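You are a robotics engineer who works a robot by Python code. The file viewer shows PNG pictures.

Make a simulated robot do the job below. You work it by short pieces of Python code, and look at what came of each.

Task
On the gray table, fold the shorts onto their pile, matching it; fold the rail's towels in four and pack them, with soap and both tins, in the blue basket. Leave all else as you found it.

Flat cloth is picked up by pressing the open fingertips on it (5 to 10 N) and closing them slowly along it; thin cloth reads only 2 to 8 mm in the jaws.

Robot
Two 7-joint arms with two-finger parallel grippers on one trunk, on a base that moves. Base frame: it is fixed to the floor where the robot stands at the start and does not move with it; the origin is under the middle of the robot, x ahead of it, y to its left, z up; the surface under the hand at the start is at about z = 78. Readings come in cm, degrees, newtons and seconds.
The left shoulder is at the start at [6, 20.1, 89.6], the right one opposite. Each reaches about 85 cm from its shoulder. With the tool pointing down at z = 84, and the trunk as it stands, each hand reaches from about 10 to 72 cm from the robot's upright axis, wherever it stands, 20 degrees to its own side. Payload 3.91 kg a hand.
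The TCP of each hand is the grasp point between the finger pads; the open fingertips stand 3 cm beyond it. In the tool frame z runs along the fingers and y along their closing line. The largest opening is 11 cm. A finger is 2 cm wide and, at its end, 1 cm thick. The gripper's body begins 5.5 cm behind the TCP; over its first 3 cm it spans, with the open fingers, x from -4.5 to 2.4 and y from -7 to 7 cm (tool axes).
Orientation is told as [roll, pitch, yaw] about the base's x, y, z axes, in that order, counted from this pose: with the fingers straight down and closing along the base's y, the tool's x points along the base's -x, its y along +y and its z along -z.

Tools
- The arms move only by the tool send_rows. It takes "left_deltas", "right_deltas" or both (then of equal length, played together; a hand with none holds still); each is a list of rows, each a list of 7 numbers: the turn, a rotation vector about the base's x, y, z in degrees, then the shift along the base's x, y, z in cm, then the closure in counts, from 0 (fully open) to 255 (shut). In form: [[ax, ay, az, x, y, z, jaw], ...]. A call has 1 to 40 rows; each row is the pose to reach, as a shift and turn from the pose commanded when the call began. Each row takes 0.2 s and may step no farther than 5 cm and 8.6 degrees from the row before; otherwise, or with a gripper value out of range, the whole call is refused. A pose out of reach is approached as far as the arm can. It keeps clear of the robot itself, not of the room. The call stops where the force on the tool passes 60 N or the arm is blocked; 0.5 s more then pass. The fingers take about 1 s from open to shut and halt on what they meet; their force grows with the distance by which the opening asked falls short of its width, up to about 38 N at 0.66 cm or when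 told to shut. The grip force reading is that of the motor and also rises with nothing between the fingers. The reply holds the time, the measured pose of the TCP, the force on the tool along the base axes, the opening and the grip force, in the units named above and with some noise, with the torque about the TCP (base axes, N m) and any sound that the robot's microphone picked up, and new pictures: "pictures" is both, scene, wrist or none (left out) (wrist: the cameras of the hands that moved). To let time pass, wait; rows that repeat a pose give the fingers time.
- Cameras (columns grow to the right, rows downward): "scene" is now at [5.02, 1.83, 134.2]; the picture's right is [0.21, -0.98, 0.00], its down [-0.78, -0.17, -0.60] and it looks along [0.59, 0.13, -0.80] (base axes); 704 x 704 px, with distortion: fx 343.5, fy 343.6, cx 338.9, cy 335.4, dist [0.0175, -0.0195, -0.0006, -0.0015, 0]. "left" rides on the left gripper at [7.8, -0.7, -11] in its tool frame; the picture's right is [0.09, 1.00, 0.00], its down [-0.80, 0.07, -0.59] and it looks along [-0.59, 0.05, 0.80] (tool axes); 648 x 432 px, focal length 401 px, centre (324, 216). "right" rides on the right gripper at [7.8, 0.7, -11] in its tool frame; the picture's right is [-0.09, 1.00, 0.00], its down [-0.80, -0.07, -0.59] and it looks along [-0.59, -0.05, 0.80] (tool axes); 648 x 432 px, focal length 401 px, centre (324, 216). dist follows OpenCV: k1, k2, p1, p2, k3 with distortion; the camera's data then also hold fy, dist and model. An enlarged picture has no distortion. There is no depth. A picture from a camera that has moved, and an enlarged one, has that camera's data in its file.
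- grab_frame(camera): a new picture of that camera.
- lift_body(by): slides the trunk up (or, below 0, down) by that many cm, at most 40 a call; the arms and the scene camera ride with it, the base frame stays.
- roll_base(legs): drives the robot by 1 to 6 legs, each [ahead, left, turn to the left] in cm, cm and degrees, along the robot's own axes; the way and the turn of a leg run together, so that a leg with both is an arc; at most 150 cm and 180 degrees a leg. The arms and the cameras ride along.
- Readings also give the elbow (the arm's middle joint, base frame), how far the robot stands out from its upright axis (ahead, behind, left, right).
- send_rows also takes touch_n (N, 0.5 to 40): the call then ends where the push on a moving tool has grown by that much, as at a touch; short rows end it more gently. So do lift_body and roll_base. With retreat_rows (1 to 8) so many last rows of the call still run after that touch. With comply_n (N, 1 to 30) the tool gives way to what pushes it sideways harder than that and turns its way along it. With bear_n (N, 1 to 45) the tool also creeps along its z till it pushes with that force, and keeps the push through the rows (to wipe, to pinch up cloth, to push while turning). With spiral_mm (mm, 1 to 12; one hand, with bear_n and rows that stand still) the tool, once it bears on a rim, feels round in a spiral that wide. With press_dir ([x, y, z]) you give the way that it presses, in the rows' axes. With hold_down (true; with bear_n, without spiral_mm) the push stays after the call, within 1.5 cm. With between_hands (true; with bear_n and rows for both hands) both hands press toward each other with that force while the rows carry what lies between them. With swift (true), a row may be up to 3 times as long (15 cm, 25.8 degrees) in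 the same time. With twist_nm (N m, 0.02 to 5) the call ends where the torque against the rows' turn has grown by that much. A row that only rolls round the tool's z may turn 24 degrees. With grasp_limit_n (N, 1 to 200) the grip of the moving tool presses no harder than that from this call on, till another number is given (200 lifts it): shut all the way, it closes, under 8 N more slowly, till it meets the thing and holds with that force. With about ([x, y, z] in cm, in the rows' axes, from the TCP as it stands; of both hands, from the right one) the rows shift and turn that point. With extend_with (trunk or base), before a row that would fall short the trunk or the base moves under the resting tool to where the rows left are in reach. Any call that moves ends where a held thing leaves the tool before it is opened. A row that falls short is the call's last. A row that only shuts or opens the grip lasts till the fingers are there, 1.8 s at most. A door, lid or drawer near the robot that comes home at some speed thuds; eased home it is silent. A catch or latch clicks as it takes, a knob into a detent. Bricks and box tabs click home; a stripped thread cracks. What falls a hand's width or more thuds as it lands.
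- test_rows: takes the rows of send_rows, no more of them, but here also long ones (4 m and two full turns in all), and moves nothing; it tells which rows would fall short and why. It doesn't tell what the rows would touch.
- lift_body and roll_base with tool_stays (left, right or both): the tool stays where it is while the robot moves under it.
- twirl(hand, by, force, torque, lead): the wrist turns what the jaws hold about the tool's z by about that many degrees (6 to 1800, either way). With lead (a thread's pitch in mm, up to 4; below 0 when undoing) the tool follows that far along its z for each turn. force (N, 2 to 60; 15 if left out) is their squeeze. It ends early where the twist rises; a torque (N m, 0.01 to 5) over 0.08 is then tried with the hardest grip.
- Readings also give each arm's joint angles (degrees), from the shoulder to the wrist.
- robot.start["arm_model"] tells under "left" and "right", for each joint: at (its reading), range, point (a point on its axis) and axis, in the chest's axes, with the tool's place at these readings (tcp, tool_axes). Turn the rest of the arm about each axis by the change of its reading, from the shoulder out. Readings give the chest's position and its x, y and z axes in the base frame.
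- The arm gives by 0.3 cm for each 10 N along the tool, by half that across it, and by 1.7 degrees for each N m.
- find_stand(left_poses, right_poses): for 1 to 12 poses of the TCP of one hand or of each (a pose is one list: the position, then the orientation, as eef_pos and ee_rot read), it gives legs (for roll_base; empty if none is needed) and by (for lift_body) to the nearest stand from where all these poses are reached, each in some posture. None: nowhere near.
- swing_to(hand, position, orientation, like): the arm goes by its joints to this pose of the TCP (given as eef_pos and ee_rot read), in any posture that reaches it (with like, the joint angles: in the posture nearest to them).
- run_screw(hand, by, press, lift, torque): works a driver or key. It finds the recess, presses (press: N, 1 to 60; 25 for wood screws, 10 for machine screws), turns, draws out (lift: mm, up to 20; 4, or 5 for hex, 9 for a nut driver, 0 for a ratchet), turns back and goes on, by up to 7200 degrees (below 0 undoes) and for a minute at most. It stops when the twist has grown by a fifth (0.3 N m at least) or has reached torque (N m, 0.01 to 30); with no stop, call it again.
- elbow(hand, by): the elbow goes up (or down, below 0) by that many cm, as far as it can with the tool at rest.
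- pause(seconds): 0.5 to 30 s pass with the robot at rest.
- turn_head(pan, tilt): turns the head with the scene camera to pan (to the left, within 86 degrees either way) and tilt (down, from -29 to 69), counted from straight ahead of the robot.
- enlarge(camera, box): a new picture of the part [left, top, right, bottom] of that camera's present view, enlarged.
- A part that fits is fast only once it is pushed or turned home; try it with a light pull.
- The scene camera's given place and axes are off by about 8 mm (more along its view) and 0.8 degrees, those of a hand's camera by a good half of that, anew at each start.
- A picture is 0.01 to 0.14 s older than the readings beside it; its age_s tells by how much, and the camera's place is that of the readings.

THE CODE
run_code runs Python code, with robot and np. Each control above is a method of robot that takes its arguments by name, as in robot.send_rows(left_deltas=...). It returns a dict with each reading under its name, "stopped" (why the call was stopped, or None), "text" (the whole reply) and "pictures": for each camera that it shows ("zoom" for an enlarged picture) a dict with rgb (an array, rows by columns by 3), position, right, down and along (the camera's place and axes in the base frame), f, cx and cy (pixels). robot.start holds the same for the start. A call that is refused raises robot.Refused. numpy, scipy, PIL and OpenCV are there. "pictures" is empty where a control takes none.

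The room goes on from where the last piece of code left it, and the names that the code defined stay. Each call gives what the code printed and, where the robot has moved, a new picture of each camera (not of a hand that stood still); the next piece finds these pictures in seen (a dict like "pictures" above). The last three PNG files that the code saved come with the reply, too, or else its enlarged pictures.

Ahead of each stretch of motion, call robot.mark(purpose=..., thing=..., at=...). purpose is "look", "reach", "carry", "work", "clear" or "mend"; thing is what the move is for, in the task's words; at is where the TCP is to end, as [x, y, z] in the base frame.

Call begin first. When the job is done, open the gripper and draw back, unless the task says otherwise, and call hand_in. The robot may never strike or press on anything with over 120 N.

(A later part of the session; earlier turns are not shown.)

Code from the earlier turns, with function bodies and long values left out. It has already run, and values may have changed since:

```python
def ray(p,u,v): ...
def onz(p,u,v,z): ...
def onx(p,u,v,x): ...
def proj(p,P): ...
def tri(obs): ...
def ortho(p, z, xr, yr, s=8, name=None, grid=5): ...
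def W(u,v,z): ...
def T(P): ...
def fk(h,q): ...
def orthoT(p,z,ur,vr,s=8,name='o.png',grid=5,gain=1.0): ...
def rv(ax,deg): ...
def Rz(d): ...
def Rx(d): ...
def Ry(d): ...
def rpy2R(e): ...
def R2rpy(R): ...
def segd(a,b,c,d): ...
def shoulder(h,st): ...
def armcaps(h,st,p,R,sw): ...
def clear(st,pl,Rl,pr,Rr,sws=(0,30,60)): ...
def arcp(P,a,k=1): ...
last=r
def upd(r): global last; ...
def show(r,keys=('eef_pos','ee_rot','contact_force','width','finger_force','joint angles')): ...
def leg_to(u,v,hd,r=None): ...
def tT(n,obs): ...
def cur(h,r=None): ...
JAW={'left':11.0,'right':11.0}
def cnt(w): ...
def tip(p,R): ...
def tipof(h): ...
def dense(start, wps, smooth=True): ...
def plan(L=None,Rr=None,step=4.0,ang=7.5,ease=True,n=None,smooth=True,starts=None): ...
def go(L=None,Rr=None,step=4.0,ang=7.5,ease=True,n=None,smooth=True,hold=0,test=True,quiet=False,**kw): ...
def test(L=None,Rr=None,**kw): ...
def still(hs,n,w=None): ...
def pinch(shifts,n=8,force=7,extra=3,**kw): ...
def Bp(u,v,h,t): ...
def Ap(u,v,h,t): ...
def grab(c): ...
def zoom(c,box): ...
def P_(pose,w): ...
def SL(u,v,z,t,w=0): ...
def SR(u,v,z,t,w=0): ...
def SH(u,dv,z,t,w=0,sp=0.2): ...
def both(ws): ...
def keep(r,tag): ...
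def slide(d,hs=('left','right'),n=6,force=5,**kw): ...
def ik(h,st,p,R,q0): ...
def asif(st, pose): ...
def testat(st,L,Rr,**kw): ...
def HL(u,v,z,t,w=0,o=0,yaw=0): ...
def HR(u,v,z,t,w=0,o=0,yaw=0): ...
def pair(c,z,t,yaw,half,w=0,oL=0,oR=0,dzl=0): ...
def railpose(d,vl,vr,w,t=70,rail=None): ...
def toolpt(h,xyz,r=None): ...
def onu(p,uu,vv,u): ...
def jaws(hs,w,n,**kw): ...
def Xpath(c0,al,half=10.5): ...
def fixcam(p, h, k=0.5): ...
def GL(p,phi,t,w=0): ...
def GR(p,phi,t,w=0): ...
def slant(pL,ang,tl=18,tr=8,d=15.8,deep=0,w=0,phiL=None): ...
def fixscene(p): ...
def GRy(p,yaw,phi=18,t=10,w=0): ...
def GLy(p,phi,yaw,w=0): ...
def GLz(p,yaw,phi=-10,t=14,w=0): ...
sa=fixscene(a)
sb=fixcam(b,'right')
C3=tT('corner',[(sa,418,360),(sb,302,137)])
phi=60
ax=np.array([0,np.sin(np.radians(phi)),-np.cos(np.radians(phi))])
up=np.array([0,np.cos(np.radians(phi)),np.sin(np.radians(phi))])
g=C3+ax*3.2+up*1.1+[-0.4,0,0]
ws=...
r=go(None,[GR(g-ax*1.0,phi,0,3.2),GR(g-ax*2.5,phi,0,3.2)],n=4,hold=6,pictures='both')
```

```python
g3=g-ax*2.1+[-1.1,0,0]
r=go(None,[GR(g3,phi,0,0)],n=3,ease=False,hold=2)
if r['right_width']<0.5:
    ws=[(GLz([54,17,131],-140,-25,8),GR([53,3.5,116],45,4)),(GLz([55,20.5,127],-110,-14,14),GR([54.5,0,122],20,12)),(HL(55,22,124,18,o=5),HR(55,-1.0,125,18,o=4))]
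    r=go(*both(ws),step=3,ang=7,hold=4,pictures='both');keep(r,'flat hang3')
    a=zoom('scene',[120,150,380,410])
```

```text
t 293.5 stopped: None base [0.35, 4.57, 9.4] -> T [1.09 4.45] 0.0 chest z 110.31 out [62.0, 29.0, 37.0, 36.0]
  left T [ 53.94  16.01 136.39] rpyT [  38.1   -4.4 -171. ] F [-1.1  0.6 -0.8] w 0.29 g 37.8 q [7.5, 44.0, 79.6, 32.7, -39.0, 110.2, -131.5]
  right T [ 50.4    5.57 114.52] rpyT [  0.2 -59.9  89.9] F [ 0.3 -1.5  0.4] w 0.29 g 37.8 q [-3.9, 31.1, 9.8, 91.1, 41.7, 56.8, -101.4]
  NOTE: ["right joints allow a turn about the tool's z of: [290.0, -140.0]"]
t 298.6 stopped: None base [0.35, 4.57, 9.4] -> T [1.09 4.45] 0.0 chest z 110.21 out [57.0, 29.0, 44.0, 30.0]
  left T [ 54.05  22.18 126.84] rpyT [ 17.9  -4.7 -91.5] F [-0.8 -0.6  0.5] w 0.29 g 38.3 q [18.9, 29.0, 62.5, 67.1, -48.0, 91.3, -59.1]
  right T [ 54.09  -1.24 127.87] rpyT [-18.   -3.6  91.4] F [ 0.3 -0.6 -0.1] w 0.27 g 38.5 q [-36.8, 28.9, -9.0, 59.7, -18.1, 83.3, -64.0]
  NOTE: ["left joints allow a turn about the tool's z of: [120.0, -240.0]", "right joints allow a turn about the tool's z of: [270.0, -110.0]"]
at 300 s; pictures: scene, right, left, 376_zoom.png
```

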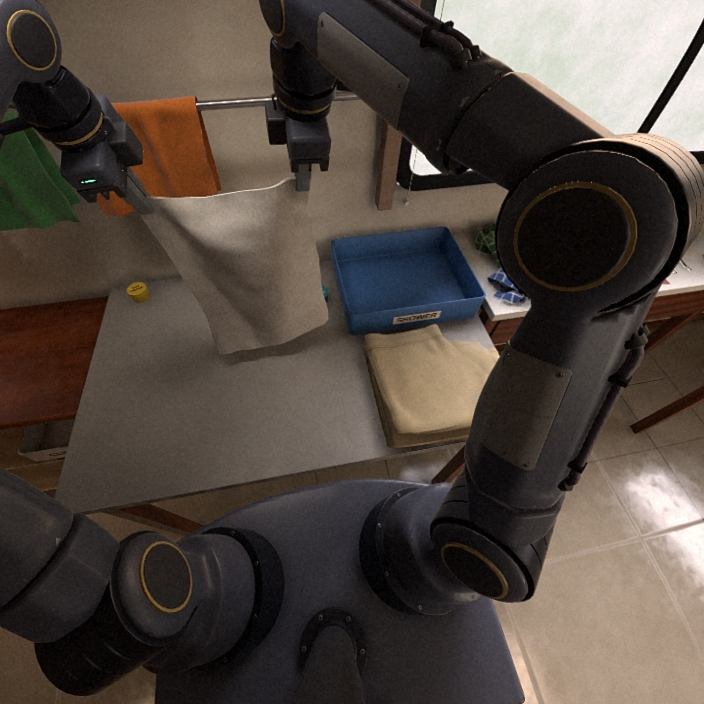

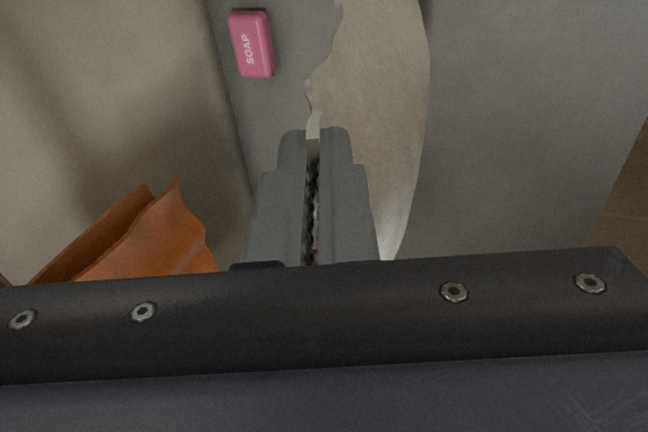

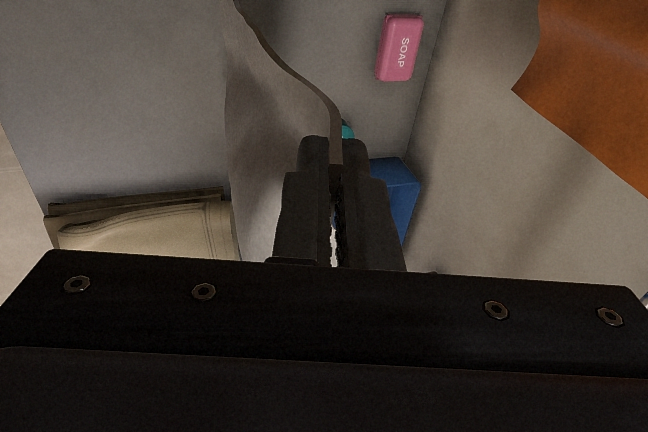

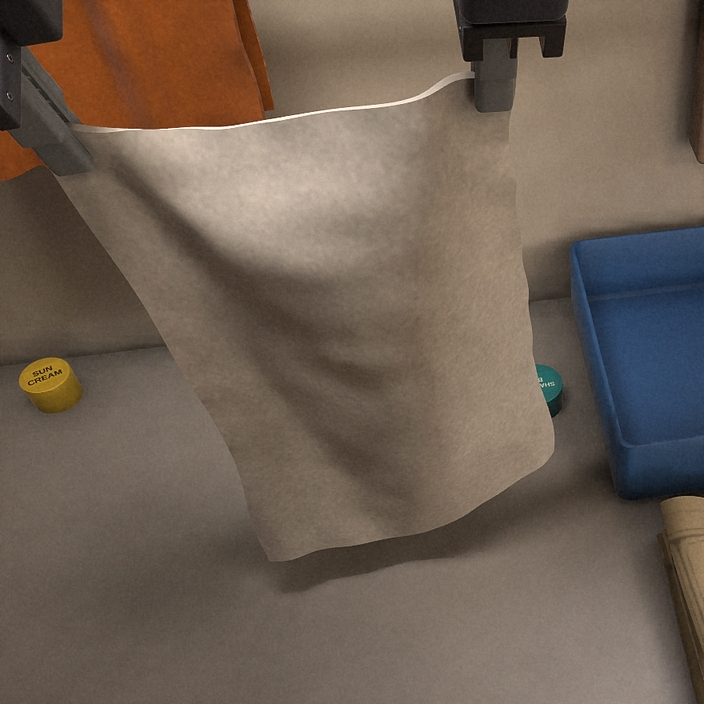

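```python
sa=fixscene(a)
for uv in [(272,560),(400,535),(553,455)]: print([onu(sa,*uv,u).round(1) for u in (51,54,57,60)])
print(tipof('left'),tipof('right'))
```

```text
[array([51. , 21.3, 88.2]), array([54. , 22.6, 83.7]), array([57. , 23.9, 79.2]), array([60. , 25.2, 74.8])]
[array([51. , 10.6, 89.2]), array([54. , 11.2, 84.8]), array([57. , 11.7, 80.3]), array([60. , 12.3, 75.9])]
[array([51. , -2.6, 97.1]), array([54. , -2.9, 93.2]), array([57. , -3.2, 89.4]), array([60. , -3.5, 85.5])]
[ 54.96  21.92 123.99] [ 55.02  -1.04 125.02]
at 300 s; pictures: none, as the robot has not moved
```

```python
AL=-8;aa=Rz(AL)@np.array([1.,0,0]);E0=np.array([43.5,15.5,0])
def SP(s,z,t=20,w=0,half=12.05): 
    l,r_=pair(E0+aa*s,z+0.4,t,AL,half,w,8,6,dzl=-0.8);return l,r_
robot.mark(purpose='work',thing='the white towel',at=list(W(*SP(1,80)[1][0])))
ws=[SP(0,123.5),SP(-1,122)]
ws2=[SP(1,119.3),SP(12,109.5),SP(23,99.3,22)]
ws3=[SP(21,96.5,22),SP(11,88.5,24),SP(3.2,79.6,26)]
test(*both(ws+ws2+ws3),step=3)
r=go(*both(ws),step=2.5,hold=2,quiet=True)
r=go(*both(ws2),step=2,pictures='both');keep(r,'S1')
a=zoom('scene',[140,220,380,460])
_=orthoT(a,78.4,(34,72),(-6,36),s=16,name='c.png',gain=1.2)
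```

```text
28 rows: every row is in reach
t 307.9 stopped: None base [0.35, 4.57, 9.4] -> T [1.09 4.45] 0.0 chest z 110.31 out [69.0, 29.0, 46.0, 30.0]
  left T [ 66.87  24.85 101.6 ] rpyT [  21.9   -7.4 -100.9] F [-1.2 -0.6  0.4] w 0.29 g 37.7 q [25.2, 53.8, 49.2, 69.3, -57.4, 58.6, -73.3]
  right T [ 63.36   0.25 102.43] rpyT [-22.1  -5.6  84.3] F [-0.  -0.7 -0.2] w 0.27 g 38.1 q [-27.4, 48.6, -12.2, 75.4, -20.3, 42.0, -53.3]
  NOTE: ["left joints allow a turn about the tool's z of: [100.0, -300.0]", "right joints allow a turn about the tool's z of: [270.0, -140.0]"]
at 309 s; pictures: scene, right, left, c.png
```

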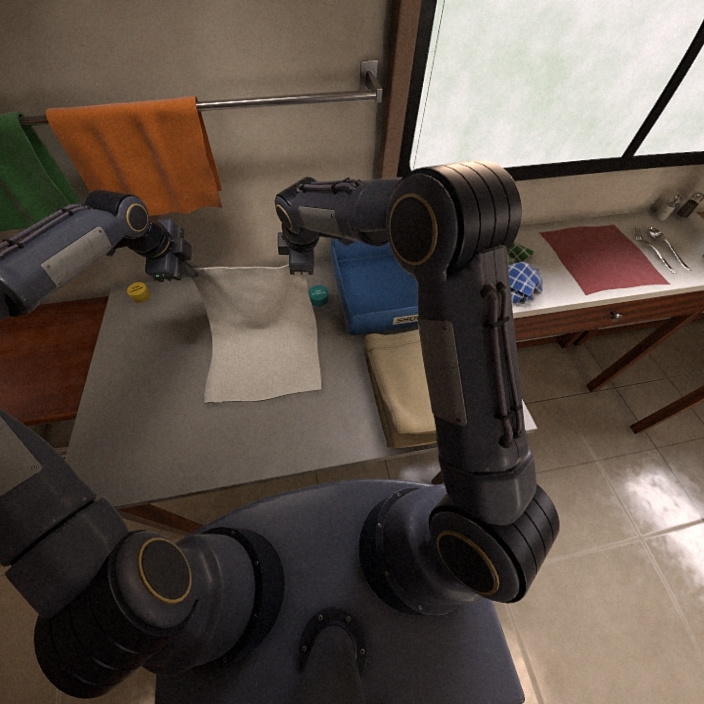

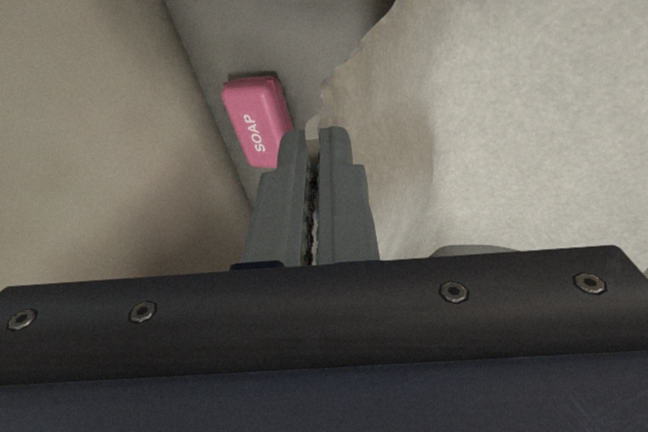

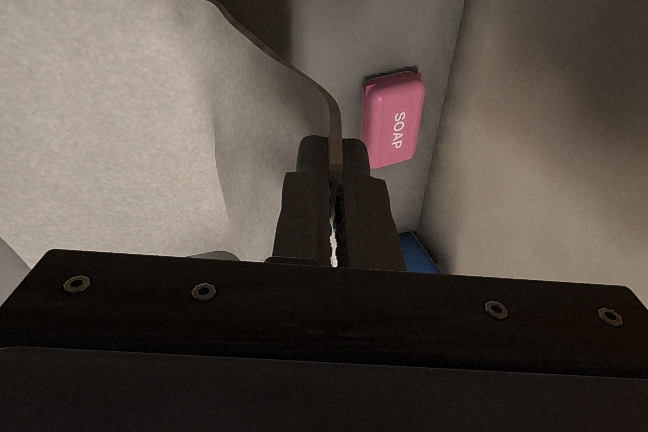

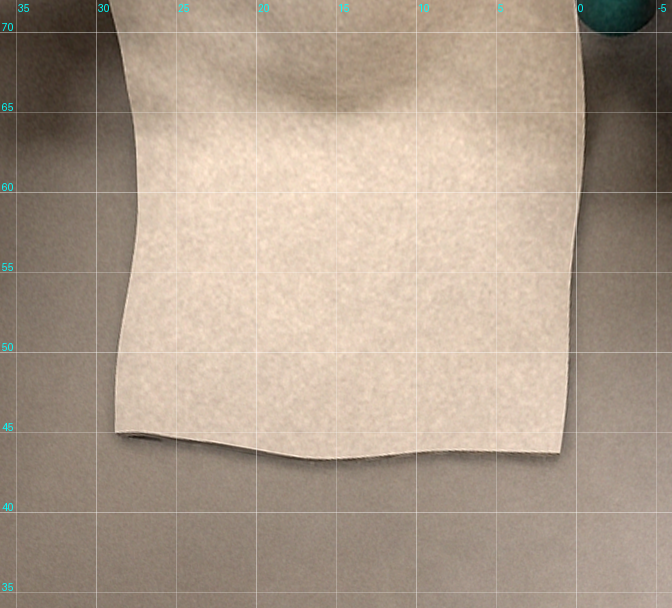

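```python
def SP2(c,z,t,yaw,w=0,half=12.25): return pair(c,z+0.2,t,yaw,half,w,8,6,dzl=-0.4)
ws3=[SP2((64.5,12.4),97,22,-7),SP2((57,13),90.5,24,-5.5),SP2((50.5,13.5),84,27,-4),SP2((46.6,13.7),80,30,-3.5)]
test(*both(ws3),step=2)
r=go(*both(ws3),step=2,pictures='both');keep(r,'S2')
a=zoom('scene',[160,270,360,470])
_=orthoT(a,78.7,(34,72),(-6,36),s=16,name='c.png',gain=1.2)
```

```text
16 rows: every row is in reach
t 312.4 stopped: None base [0.35, 4.57, 9.4] -> T [1.09 4.45] 0.0 chest z 110.31 out [47.0, 29.0, 55.0, 30.0]
  left T [45.85 26.42 82.41] rpyT [ 30.7  -6.9 -97.7] F [-1.7 -0.9  0.7] w 0.29 g 38.1 q [49.0, 56.5, 38.1, 123.9, -138.8, 33.4, 2.5]
  right T [44.36  1.22 82.85] rpyT [-30.1  -5.2  89.3] F [ 0.4 -0.5  0.2] w 0.27 g 38.2 q [-58.2, 72.3, -39.2, 120.6, -15.1, -20.7, -30.5]
  NOTE: ["left joints allow a turn about the tool's z of: [210.0, -230.0]", "right joints allow a turn about the tool's z of: [360.0, -110.0]"]
at 312 s; pictures: scene, right, left, c.png
```

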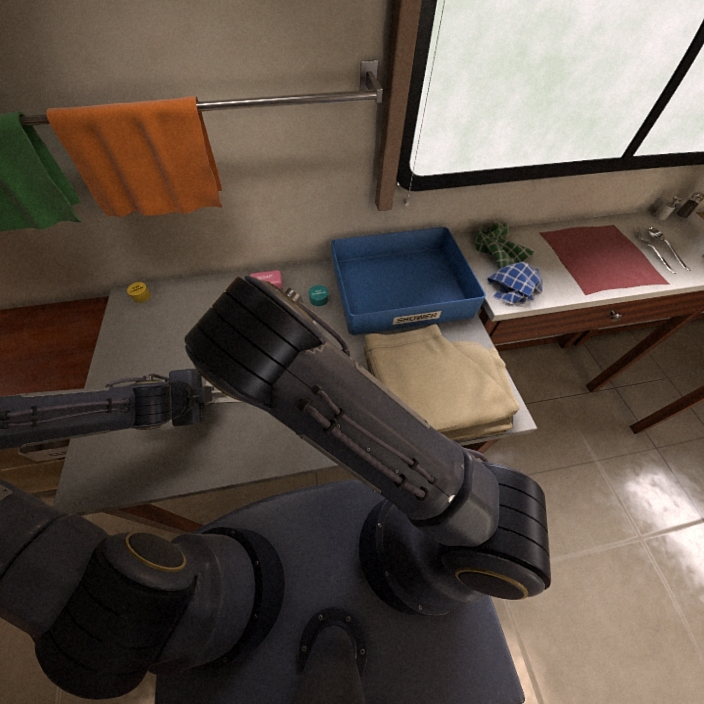

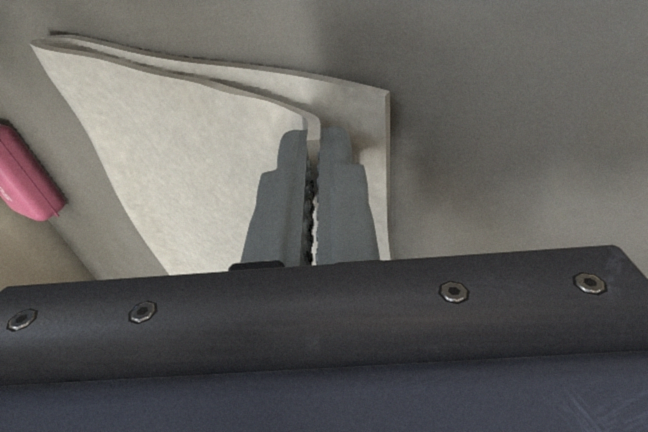

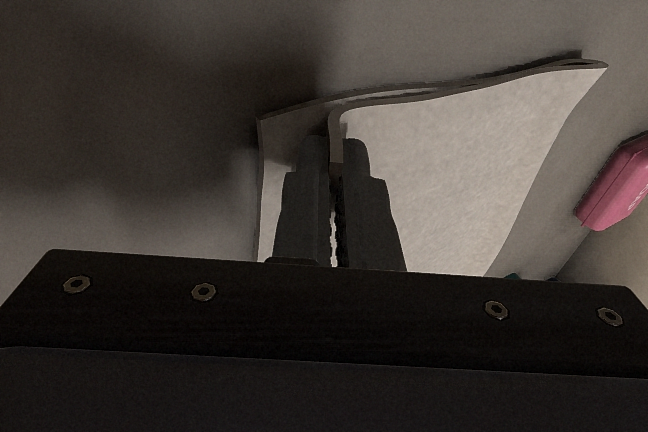

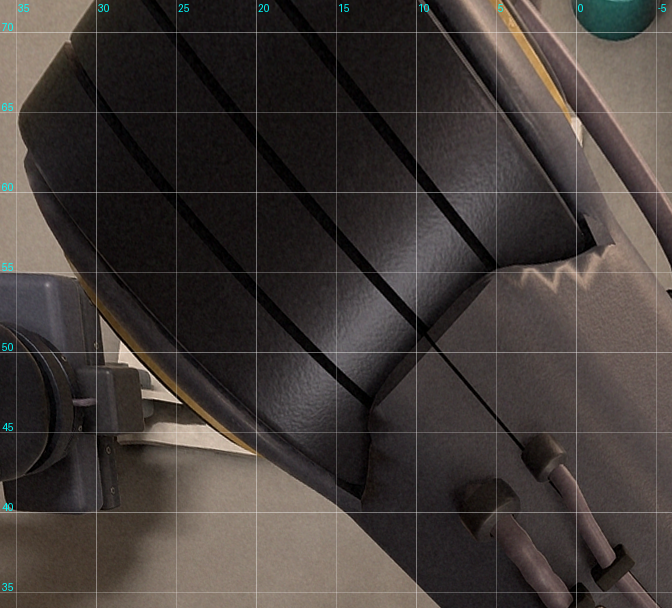

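```python
robot.mark(purpose='clear',thing='the white towel',at=list(W(45,0,90)))
r=go(*both([SP2((46.6,13.7),80.4,30,-3.5,2.2)]),n=2,ease=False,hold=1,quiet=True)
ws=[SP2((43.5,13.9),80.6,26,-3.5,2.4,13.2),SP2((42.5,14),84,18,-2,3,13.5),SP2((47,14),92,8,8,5,13)]
r=go(*both(ws),step=2.5,ang=6,pictures='both');keep(r,'S3')
pl=fixcam(r['pictures']['left'],'left');pr=fixcam(r['pictures']['right'],'right')
_=orthoT(pl,78.7,(38,72),(-6,36),s=16,name='a.png',gain=1.4)
_=orthoT(pr,78.7,(38,72),(-6,36),s=16,name='b.png',gain=1.2)
```

```text
t 315.5 stopped: None base [0.35, 4.57, 9.4] -> T [1.09 4.45] 0.0 chest z 110.3 out [52.0, 29.0, 48.0, 29.0]
  left T [44.7  27.16 94.85] rpyT [  8.3  -7.9 -83.3] F [-0.3 -0.2  0.2] w 4.88 g 0.0 q [37.5, 31.7, 40.9, 115.5, -53.6, 42.0, -45.3]
  right T [48.45  0.78 95.22] rpyT [-7.8 -6.3 99. ] F [ 0.1 -0.8  0.5] w 4.86 g 0.1 q [-19.5, 42.0, 1.7, 101.1, -25.6, 37.7, -58.6]
  NOTE: ["left joints allow a turn about the tool's z of: [140.0, -320.0]", "right joints allow a turn about the tool's z of: [300.0, -140.0]"]
at 316 s; pictures: scene, right, left, a.png, b.png
```

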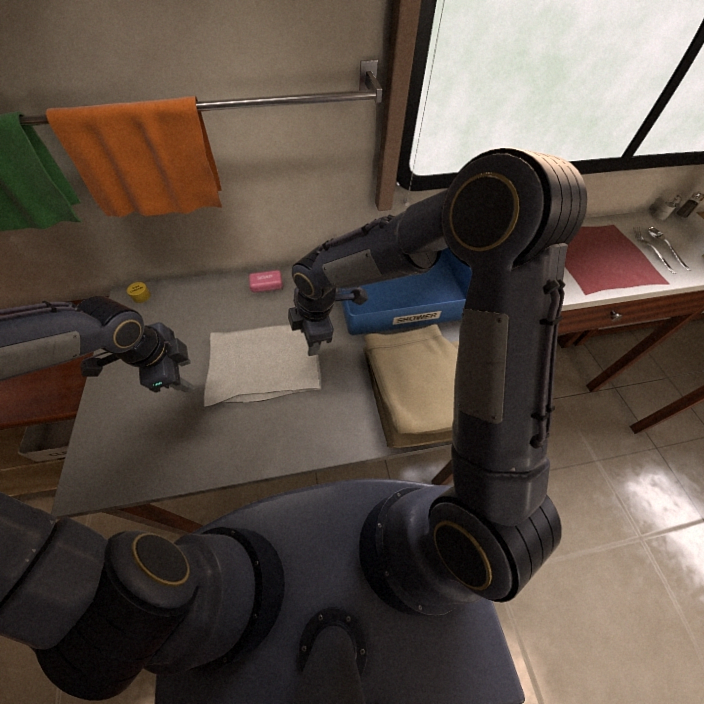

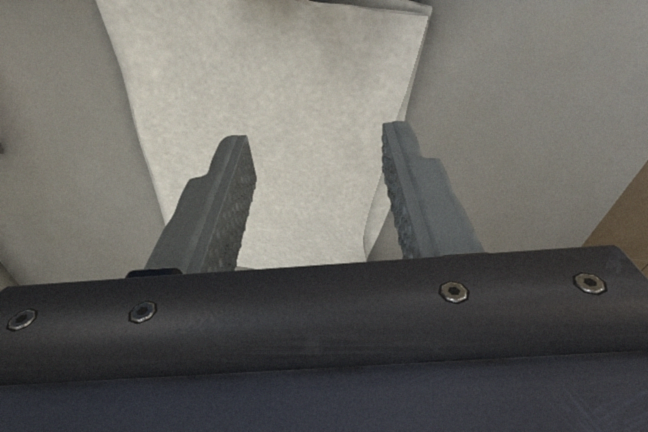

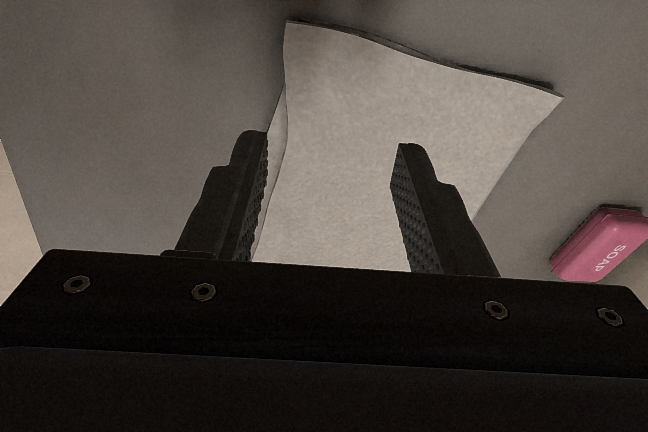

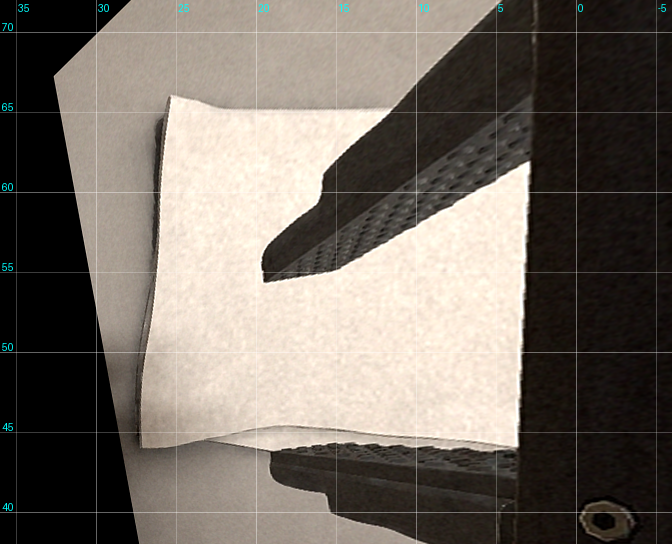

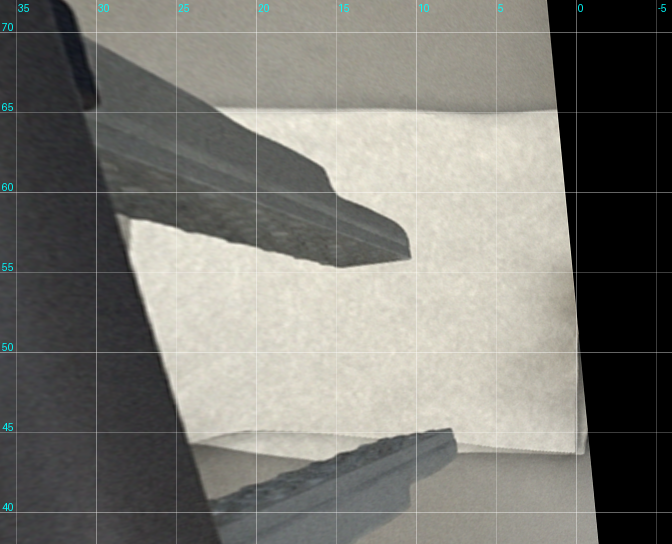

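```python
cY=np.array([55.0,12.9,0]);YA=86.5;oL=10;HF=7.5
Yp=[pair(cY+[-3,0,0],90,4,45,10,8,oL,2),pair(cY,85,0,YA,HF+0.3,9.5,oL,0),pair(cY,79.6,0,YA,HF,9.5,oL,0,dzl=0.1)]
test(*both(Yp))
robot.mark(purpose='reach',thing='the white towel',at=list(W(*Yp[-1][1][0])))
r=go(*both(Yp),quiet=True)
r=upd(robot.send_rows(**still(('left','right'),6),bear_n=9,press_dir=[0,0,-1],pictures='both'));show(r);keep(r,'Y2 pressed')
print(tipof('left'),tipof('right'))
```

```text
14 rows: every row is in reach
t 321.2 stopped: None base [0.35, 4.57, 9.4] -> T [1.09 4.45] 0.0 chest z 110.37 out [72.0, 29.0, 30.0, 29.0]
  left T [47.08 13.4  81.78] rpyT [-0.3 -9.6 -3.3] F [-0.2 -0.2  7.6] w 9.46 g 0.0 q [-5.5, 57.4, 7.5, 106.7, -72.7, 28.1, 73.1]
  right T [62.54 12.46 81.75] rpyT [ -0.1   0.1 176.3] F [-1.6 -0.2  8.5] w 9.48 g 0.0 q [-18.6, 91.0, 16.4, 32.5, -38.2, 68.9, -139.0]
  NOTE: ["left joints allow a turn about the tool's z of: [250.0, -220.0]", "right joints allow a turn about the tool's z of: [330.0, -30.0]"]
[47.58 13.36 78.82] [62.54 12.47 78.75]
at 321 s; pictures: scene, right, left
```

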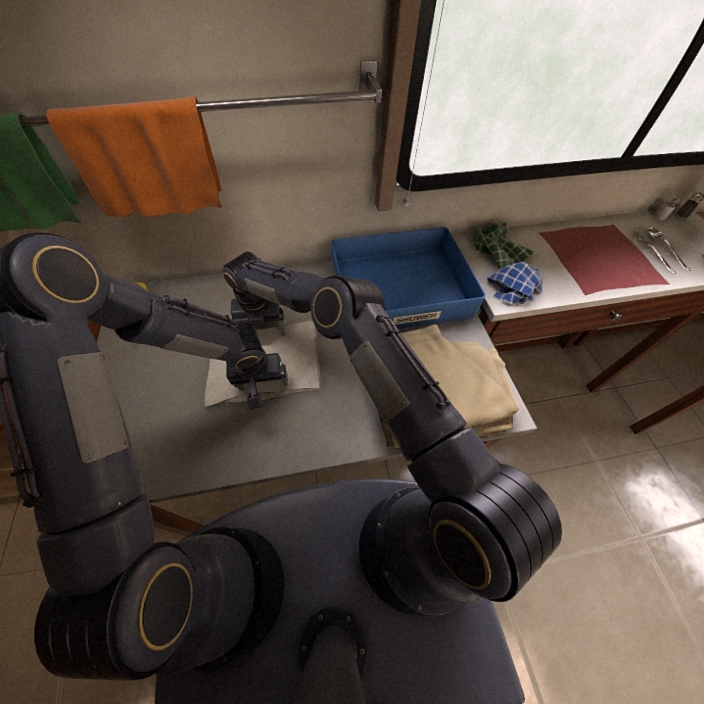

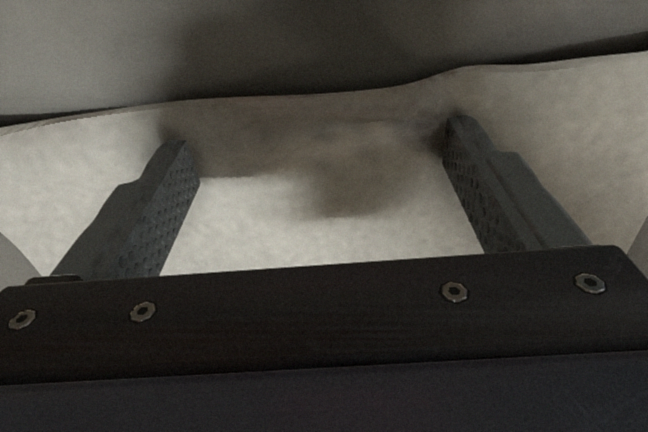

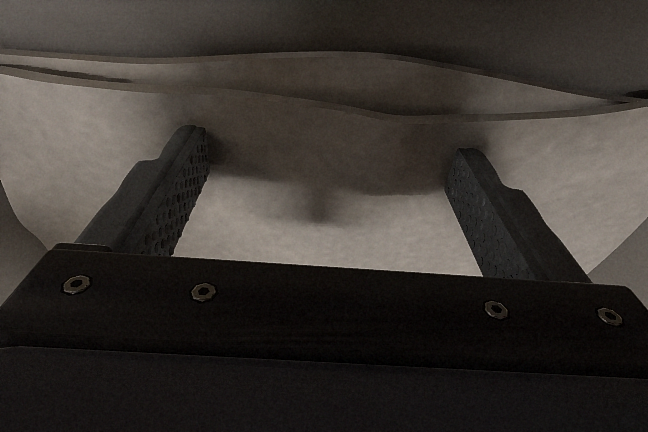

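```python
def pinch2(hs=('left','right'),force=9,rate=0.6,extra=3):
    for attempt in range(4):
        w0=max(last[h+'_width'] for h in hs);n=max(2,int(np.ceil(w0/rate)))
        rows={h+'_deltas':[[0,0,0,0,0,0,cnt(max(0,last[h+'_width']*(1-i/n)))] for i in range(1,n+1+extra)] for h in hs}
        r=upd(robot.send_rows(**rows,bear_n=force,press_dir=[0,0,-1],pictures='wrist'))
        if not r['stopped']: break
        print('stopped:',r['stopped'],[r[h+'_width'] for h in hs])
        if 'held thing' not in r['stopped']: break
    for h in hs: JAW[h]=0
    show(r);return r
robot.mark(purpose='work',thing='the white towel',at=list(r['right_eef_pos']))
r=pinch2();keep(r,'Y2 pinched')
print(tipof('left'),tipof('right'))
a=zoom('scene',[180,290,360,470]);b=zoom('left',[200,20,460,260])
```

```text
t 327.8 stopped: None base [0.35, 4.57, 9.4] -> T [1.09 4.45] 0.0 chest z 110.36 out [72.0, 29.0, 30.0, 29.0]
  left T [47.08 13.3  81.8 ] rpyT [ -0.3 -10.2  -3.5] F [ 0.6 -1.5 10. ] w 1.16 g 30.7 q [-6.3, 57.3, 6.8, 107.0, -73.6, 27.3, 74.2]
  right T [62.56 12.39 81.81] rpyT [ -0.2   0.  176.4] F [-1.9  0.1  7.9] w 1.1 g 38.1 q [-18.6, 90.9, 16.4, 32.6, -38.1, 68.8, -139.2]
  NOTE: ["left joints allow a turn about the tool's z of: [250.0, -220.0]", "right joints allow a turn about the tool's z of: [330.0, -30.0]"]
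[47.61 13.25 78.85] [62.56 12.4  78.81]
at 328 s; pictures: scene, right, left, 401_zoom.png, 402_zoom.png
```

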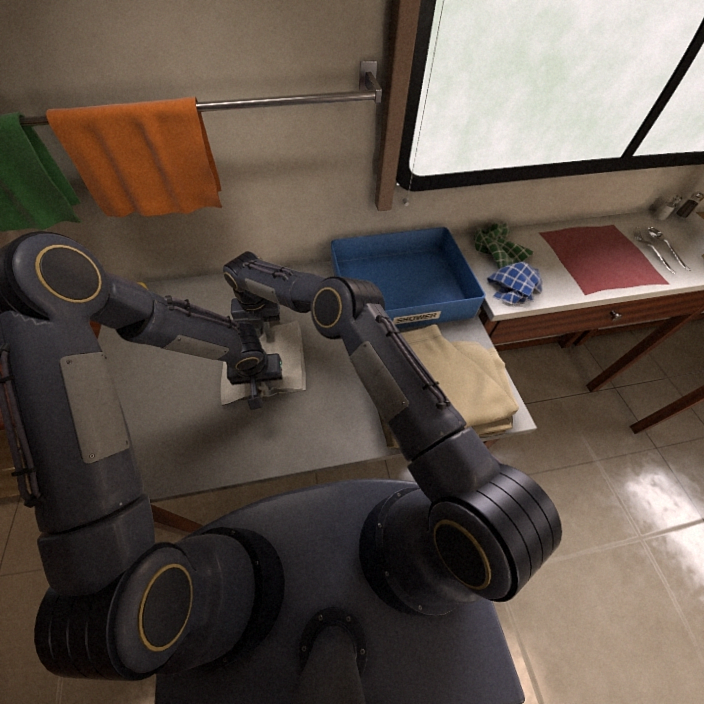

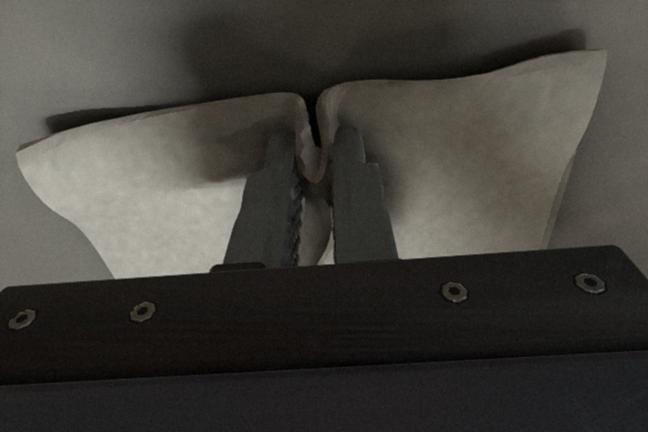

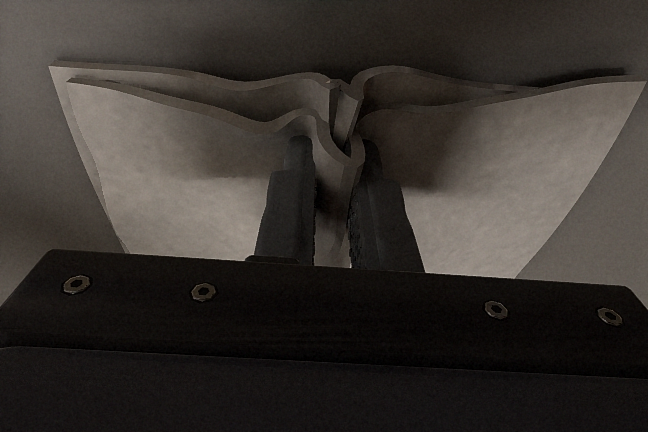

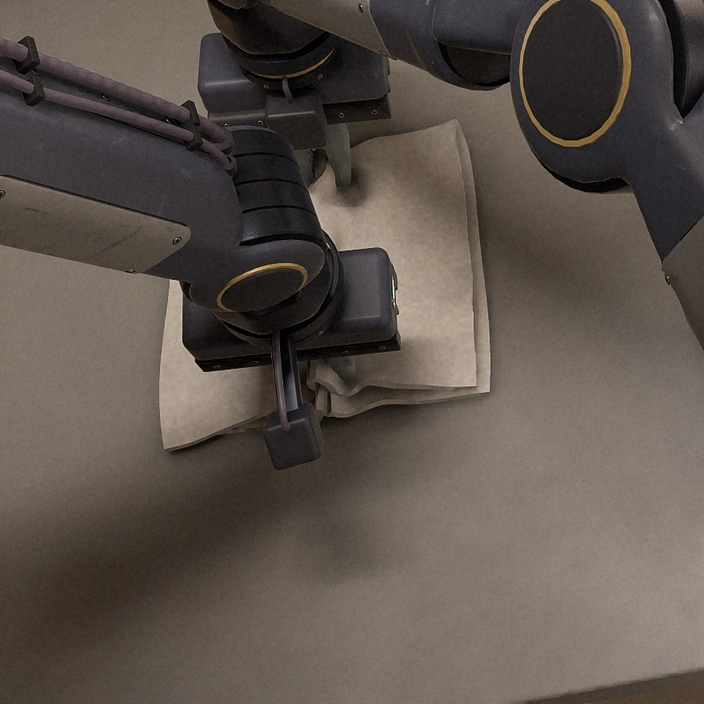

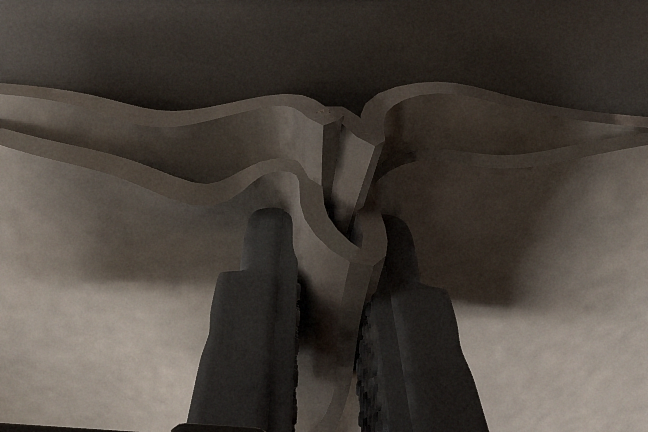

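```python
robot.mark(purpose='carry',thing='the white towel',at=list(W(74,-35,82)))
r=go(*both([pair(cY,91,0,YA,HF,0,oL,0,dzl=0.1)]),step=2,pictures='both');keep(r,'Y2 lift')
```

```text
t 329.7 stopped: None base [0.35, 4.57, 9.4] -> T [1.09 4.45] 0.0 chest z 110.3 out [72.0, 29.0, 35.0, 29.0]
  left T [47.01 13.51 93.77] rpyT [-0.1 -9.5 -3.4] F [ 0.9 -0.6 -0.1] w 1.12 g 30.1 q [-2.6, 40.9, 19.6, 108.6, -55.1, 43.0, 57.3]
  right T [62.44 12.47 93.59] rpyT [ -0.2  -0.1 176.5] F [-1.1 -0.2  0.9] w 1.04 g 37.5 q [-21.5, 79.0, 17.7, 35.9, -35.9, 78.2, -138.7]
  NOTE: ["left joints allow a turn about the tool's z of: [240.0, -210.0]", "right joints allow a turn about the tool's z of: [330.0, -30.0]"]
at 331 s; pictures: scene, right, left
```

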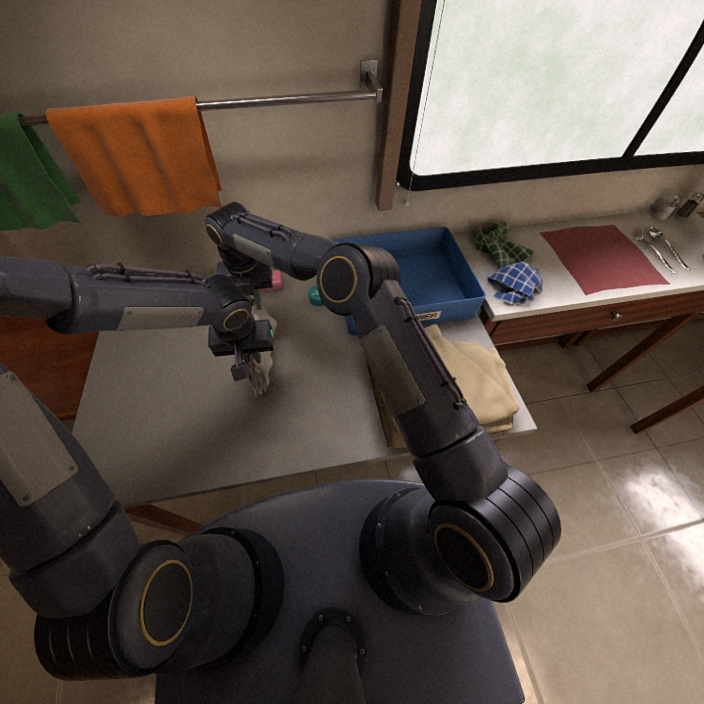

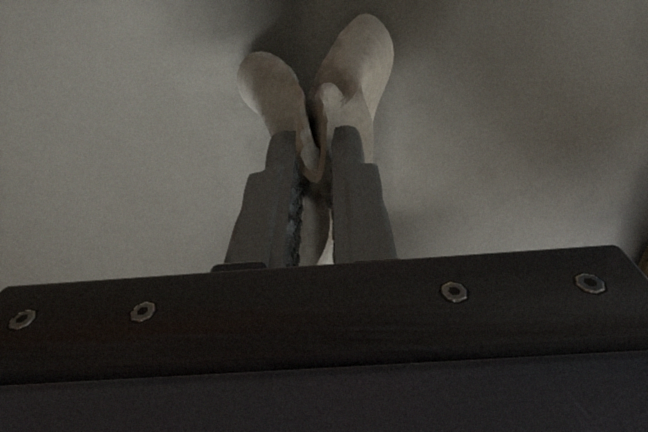

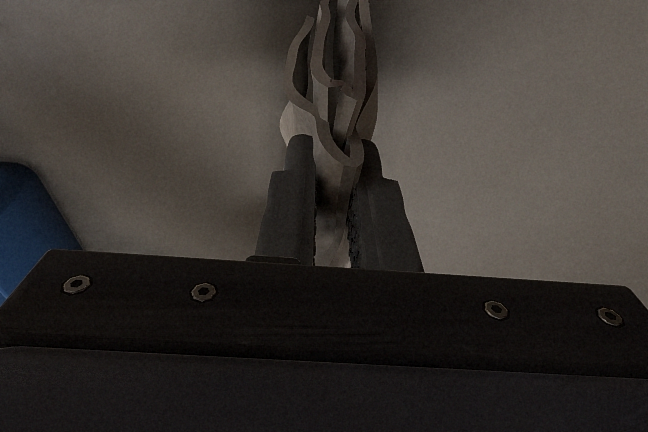

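```python
ws=[pair((55.5,9),97,10,50,HF+0.05,0,8,0),pair((62,0),101,32,0,HF+0.1,0,6,2)]
test(*both(ws),step=3,ang=7)
r=go(*both(ws),step=3,ang=7,quiet=True)
r=upd(robot.roll_base(legs=[leg_to(0.3,-23,0)]));show(r);keep(r,'at basket')
pl=fixcam(grab('left'),'left');pr=fixcam(grab('right'),'right');a=zoom('scene',[190,200,410,420])
print(tipof('left'),tipof('right'),T(last['left_elbow']),T(last['right_elbow']))
```

```text
15 rows: every row is in reach
t 338.2 stopped: None base [4.06, -22.69, 9.7] -> T [  0.3  -23.05] 0.3 chest z 110.3 out [62.0, 29.0, 35.0, 29.0]
  left T [ 59.61 -19.49 103.49] rpyT [ 32.2  -5.3 -92.8] F [-1.8 -3.1  0.5] w 1.06 g 27.5 q [-1.0, 45.2, 32.2, 90.5, -73.2, 44.9, -23.8]
  right T [ 59.72 -34.98 103.56] rpyT [-31.7  -1.5  91.6] F [0.1 1.9 0.1] w 0.97 g 36.6 q [-21.5, 35.7, -10.5, 94.5, -38.1, 27.2, -51.4]
[ 61.19 -19.8  100.96] [ 61.29 -34.87 101.01] [ 30.23   5.03 132.9 ] [ 24.86 -45.77 138.6 ]
at 339 s; pictures: scene, right, left, 413_zoom.png
```

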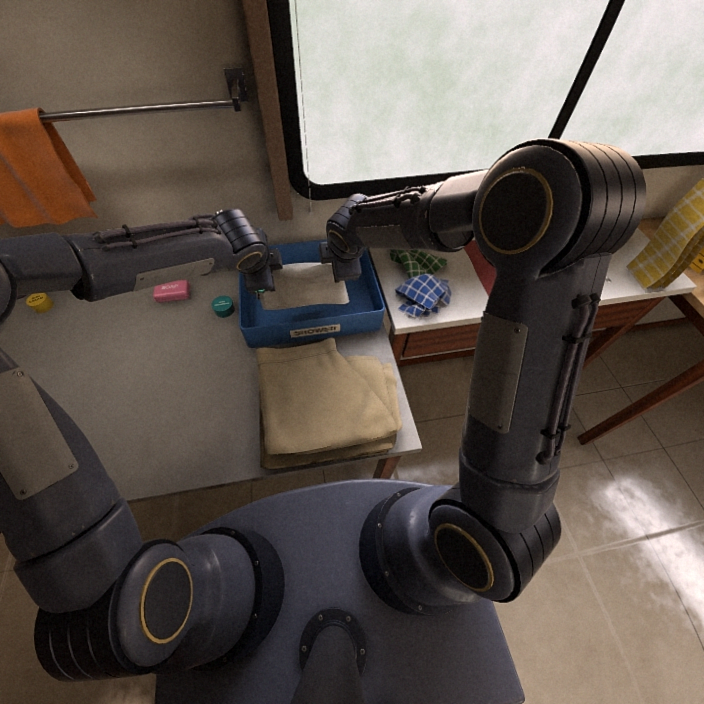

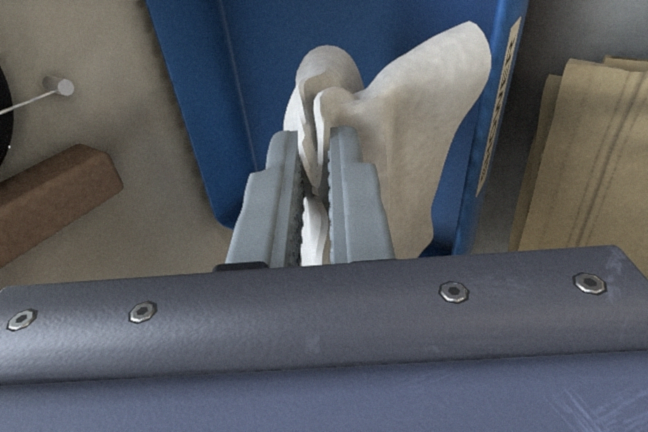

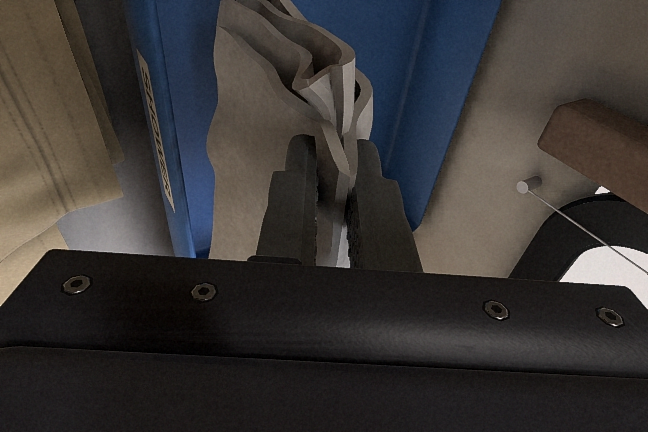

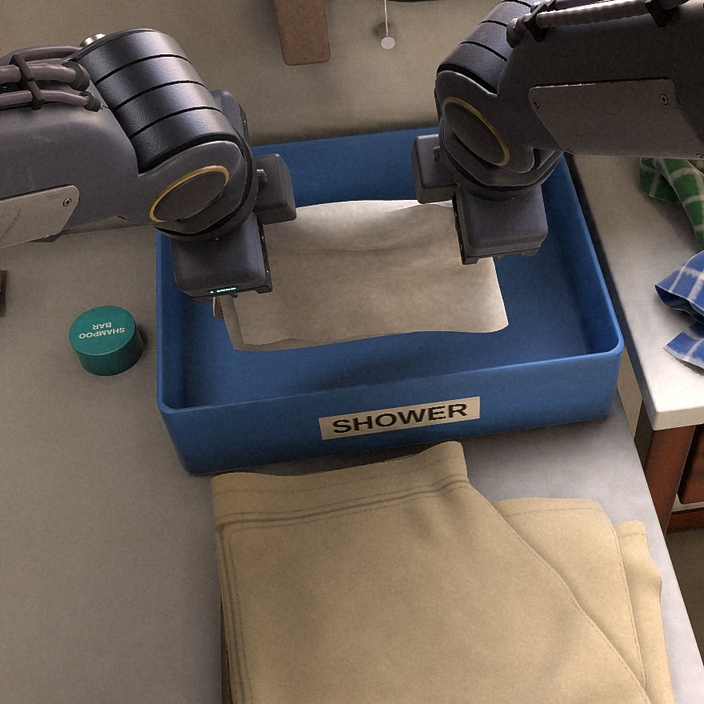

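```python
sa=fixscene(a)
tT('knob',[(sa,388,43),(pl,523,186),(pr,65,87)])
tT('frame front bottom R',[(sa,328,62),(pl,540,143),(pr,107,152)])
tT('frame front bottom L',[(sa,283,65),(pr,123,188)])
print('rim FL',T(onz(sa,160,412,86.7)),'FR',T(onz(sa,622,350,86.7)),'BR',T(onz(pl,420,232,86.7)),'BL',T(onz(pr,220,228,86.7)))
print('rim front (L cam)',T(onz(pl,165,100,86.7)),T(onz(pl,192,250,86.7)),'(R cam)',T(onz(pr,494,30,86.7)),T(onz(pr,455,245,86.7)),'back',T(onz(pl,500,5,86.7)),T(onz(pr,150,5,86.7)))
def hull(pose,h):
    p,R,w=pose;pts=[]
    for z,yy in ((-5.5,7),(-8.5,7),(-11.5,6.6)):
        for x in (-2.6,0,2.4):
            for y in (-yy,yy): pts.append([x,y,z])
    for z in (-5.5,-9): pts+=[[-4.5,-2,z],[-4.5,2,z]]
    for z in (-12,-16,-20,-24):
        for an in range(0,360,45): pts.append([4.6*np.cos(np.radians(an)),4.6*np.sin(np.radians(an)),z])
    for dx in (-2.2,2.2):
        for dy in (-2,2):
            for dz in (-2.6,1.6): pts.append([7.8+dx,dy,-11+dz])
    for x in (3,5): pts.append([x,0,-11.5])
    pts=np.array(pts,float)
    # points along the long edges
    ex=[[x,y,z] for x in (-2.6,2.4) for y in (-6.8,6.8) for z in np.arange(-11.5,-5.4,0.75)]
    return p+np.vstack([pts,ex])@R.T
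BX=dict(u0=58.8,u1=88.2,v0=-46.4,v1=-10.0,z=86.8)
def boxd(P,lo,hi):
    d=np.maximum(np.maximum(np.array(lo)-P,P-np.array(hi)),0);return np.linalg.norm(d,axis=1).min()
def clearance(pose,h):
    P=hull(pose,h);B=BX;t=0.6
    o=dict(near=boxd(P,[B['u0'],B['v0'],70],[B['u0']+t,B['v1'],B['z']]),far=boxd(P,[B['u1']-t,B['v0'],70],[95,B['v1'],B['z']]),
      left=boxd(P,[B['u0'],B['v1']-t,70],[B['u1'],B['v1'],B['z']]),right=boxd(P,[B['u0'],B['v0'],70],[B['u1'],B['v0']+t,B['z']]),
      frame=boxd(P,[84.3,-26.5,97.6],[95,-21,200]),low=P[:,2].min())
    return {k:round(float(v),1) for k,v in o.items()}
VB=-28.2
def BP(u,z,t,w=0,half=7.55): return pair((u,VB),z,t,0,half,w,3,2)
path=[BP(74,98,48),BP(83.5,91,56),BP(83.5,88.3,56),BP(79.5,84,47),BP(75.6,80.3,40),BP(75.8,80.8,40,3),BP(73.5,82.5,35,3),BP(71.5,86,30,3),BP(68,96,25,3)]
for w in path: print(clearance(w[0],'left'),clearance(w[1],'right'))
test(*both(path),step=3)
```

```text
knob [ 86.22 -32.01  97.38] [0.5  0.22 0.36]
frame front bottom R [ 84.55 -26.76  97.47] [0.5  0.23 0.31]
frame front bottom L [ 85.72 -22.63  96.86] [0.25 0.25]
rim FL [58.61 -9.94 86.7 ] FR [ 58.67 -46.17  86.7 ] BR [ 88.32 -48.99  86.7 ] BL [87.74 -8.83 86.7 ]
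rim front (L cam) [ 57.97 -23.5   86.7 ] [ 57.82 -37.66  86.7 ] (R cam) [ 58.05 -35.71  86.7 ] [ 57.93 -18.66  86.7 ] back [ 88.07 -19.8   86.7 ] [ 87.68 -35.58  86.7 ]
{'near': 12.2, 'far': 26.4, 'left': 13.7, 'right': 25.8, 'frame': 12.0, 'low': 98.4} {'near': 12.2, 'far': 26.3, 'left': 25.7, 'right': 13.8, 'frame': 13.9, 'low': 98.4}
{'near': 10.6, 'far': 14.5, 'left': 7.8, 'right': 22.4, 'frame': 4.0, 'low': 89.9} {'near': 10.6, 'far': 14.4, 'left': 22.2, 'right': 8.0, 'frame': 8.0, 'low': 89.9}
{'near': 9.1, 'far': 13.0, 'left': 6.5, 'right': 21.6, 'frame': 4.0, 'low': 87.2} {'near': 9.1, 'far': 12.9, 'left': 21.5, 'right': 6.6, 'frame': 8.0, 'low': 87.2}
{'near': 5.3, 'far': 12.4, 'left': 3.8, 'right': 21.2, 'frame': 6.8, 'low': 84.6} {'near': 5.3, 'far': 12.4, 'left': 21.0, 'right': 4.0, 'frame': 9.7, 'low': 84.6}
{'near': 1.6, 'far': 12.8, 'left': 1.3, 'right': 21.1, 'frame': 10.8, 'low': 82.2} {'near': 1.6, 'far': 12.8, 'left': 20.9, 'right': 1.4, 'frame': 12.9, 'low': 82.2}
{'near': 2.0, 'far': 12.8, 'left': 1.8, 'right': 21.1, 'frame': 10.4, 'low': 82.7} {'near': 2.0, 'far': 12.8, 'left': 20.9, 'right': 1.9, 'frame': 12.5, 'low': 82.7}
{'near': 2.1, 'far': 14.7, 'left': 4.3, 'right': 21.2, 'frame': 10.8, 'low': 85.3} {'near': 2.1, 'far': 14.8, 'left': 21.0, 'right': 4.4, 'frame': 12.8, 'low': 85.4}
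{'near': 3.5, 'far': 17.4, 'left': 7.8, 'right': 21.9, 'frame': 11.0, 'low': 89.7} {'near': 3.5, 'far': 17.4, 'left': 21.7, 'right': 7.9, 'frame': 13.1, 'low': 89.8}
{'near': 13.8, 'far': 25.9, 'left': 15.6, 'right': 26.6, 'frame': 13.6, 'low': 100.6} {'near': 13.9, 'far': 26.0, 'left': 26.5, 'right': 15.7, 'frame': 15.3, 'low': 100.7}
21 rows: every row is in reach
at 339 s; pictures: scene
```

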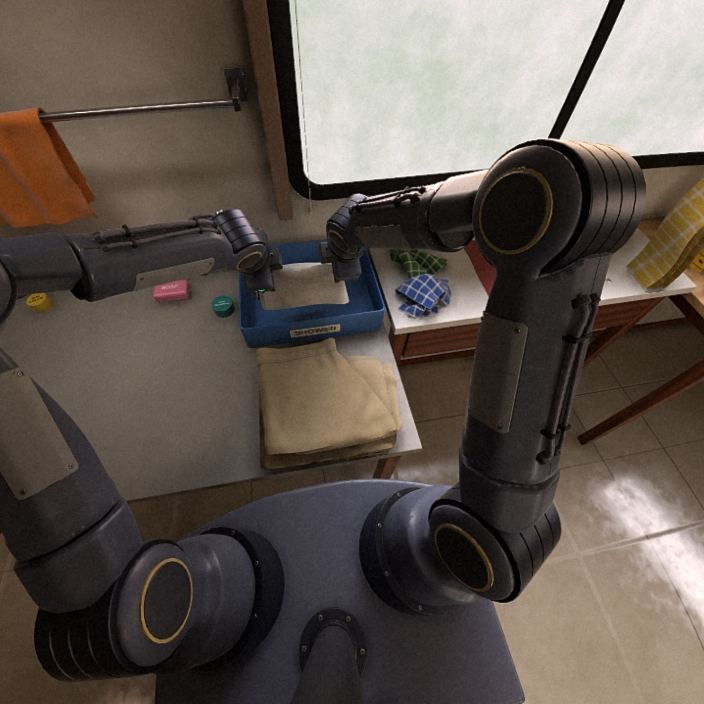

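```python
robot.mark(purpose='carry',thing='the white towel',at=list(W(*path[4][1][0])))
r=go(*both(path[:2]),step=3,ang=6,hold=1,quiet=True)
r=go(*both([BP(83.2,88.3,56),BP(79.5,84,47),BP(77,81.7,42)]),step=1.6,ang=4,pictures='both');keep(r,'white basket1')
a=zoom('scene',[220,220,400,400])
```

```text
t 344.2 stopped: None base [4.06, -22.67, 9.7] -> T [  0.3  -23.03] 0.3 chest z 110.37 out [78.0, 29.0, 29.0, 29.0]
  left T [ 75.04 -20.46  83.9 ] rpyT [ 42.5  -2.4 -92.4] F [-2.3 -3.4  1.8] w 1.04 g 26.0 q [-3.9, 82.1, 18.9, 53.2, -95.0, 29.0, -17.7]
  right T [ 75.01 -35.82  84.07] rpyT [-42.8  -1.3  91.3] F [0.3 1.8 0.8] w 0.95 g 35.6 q [-12.3, 75.2, -20.0, 61.8, -44.4, 4.6, -41.1]
  NOTE: ["left joints allow a turn about the tool's z of: [150.0, -190.0]", "right joints allow a turn about the tool's z of: [310.0, -150.0]"]
at 344 s; pictures: scene, right, left, 421_zoom.png
```

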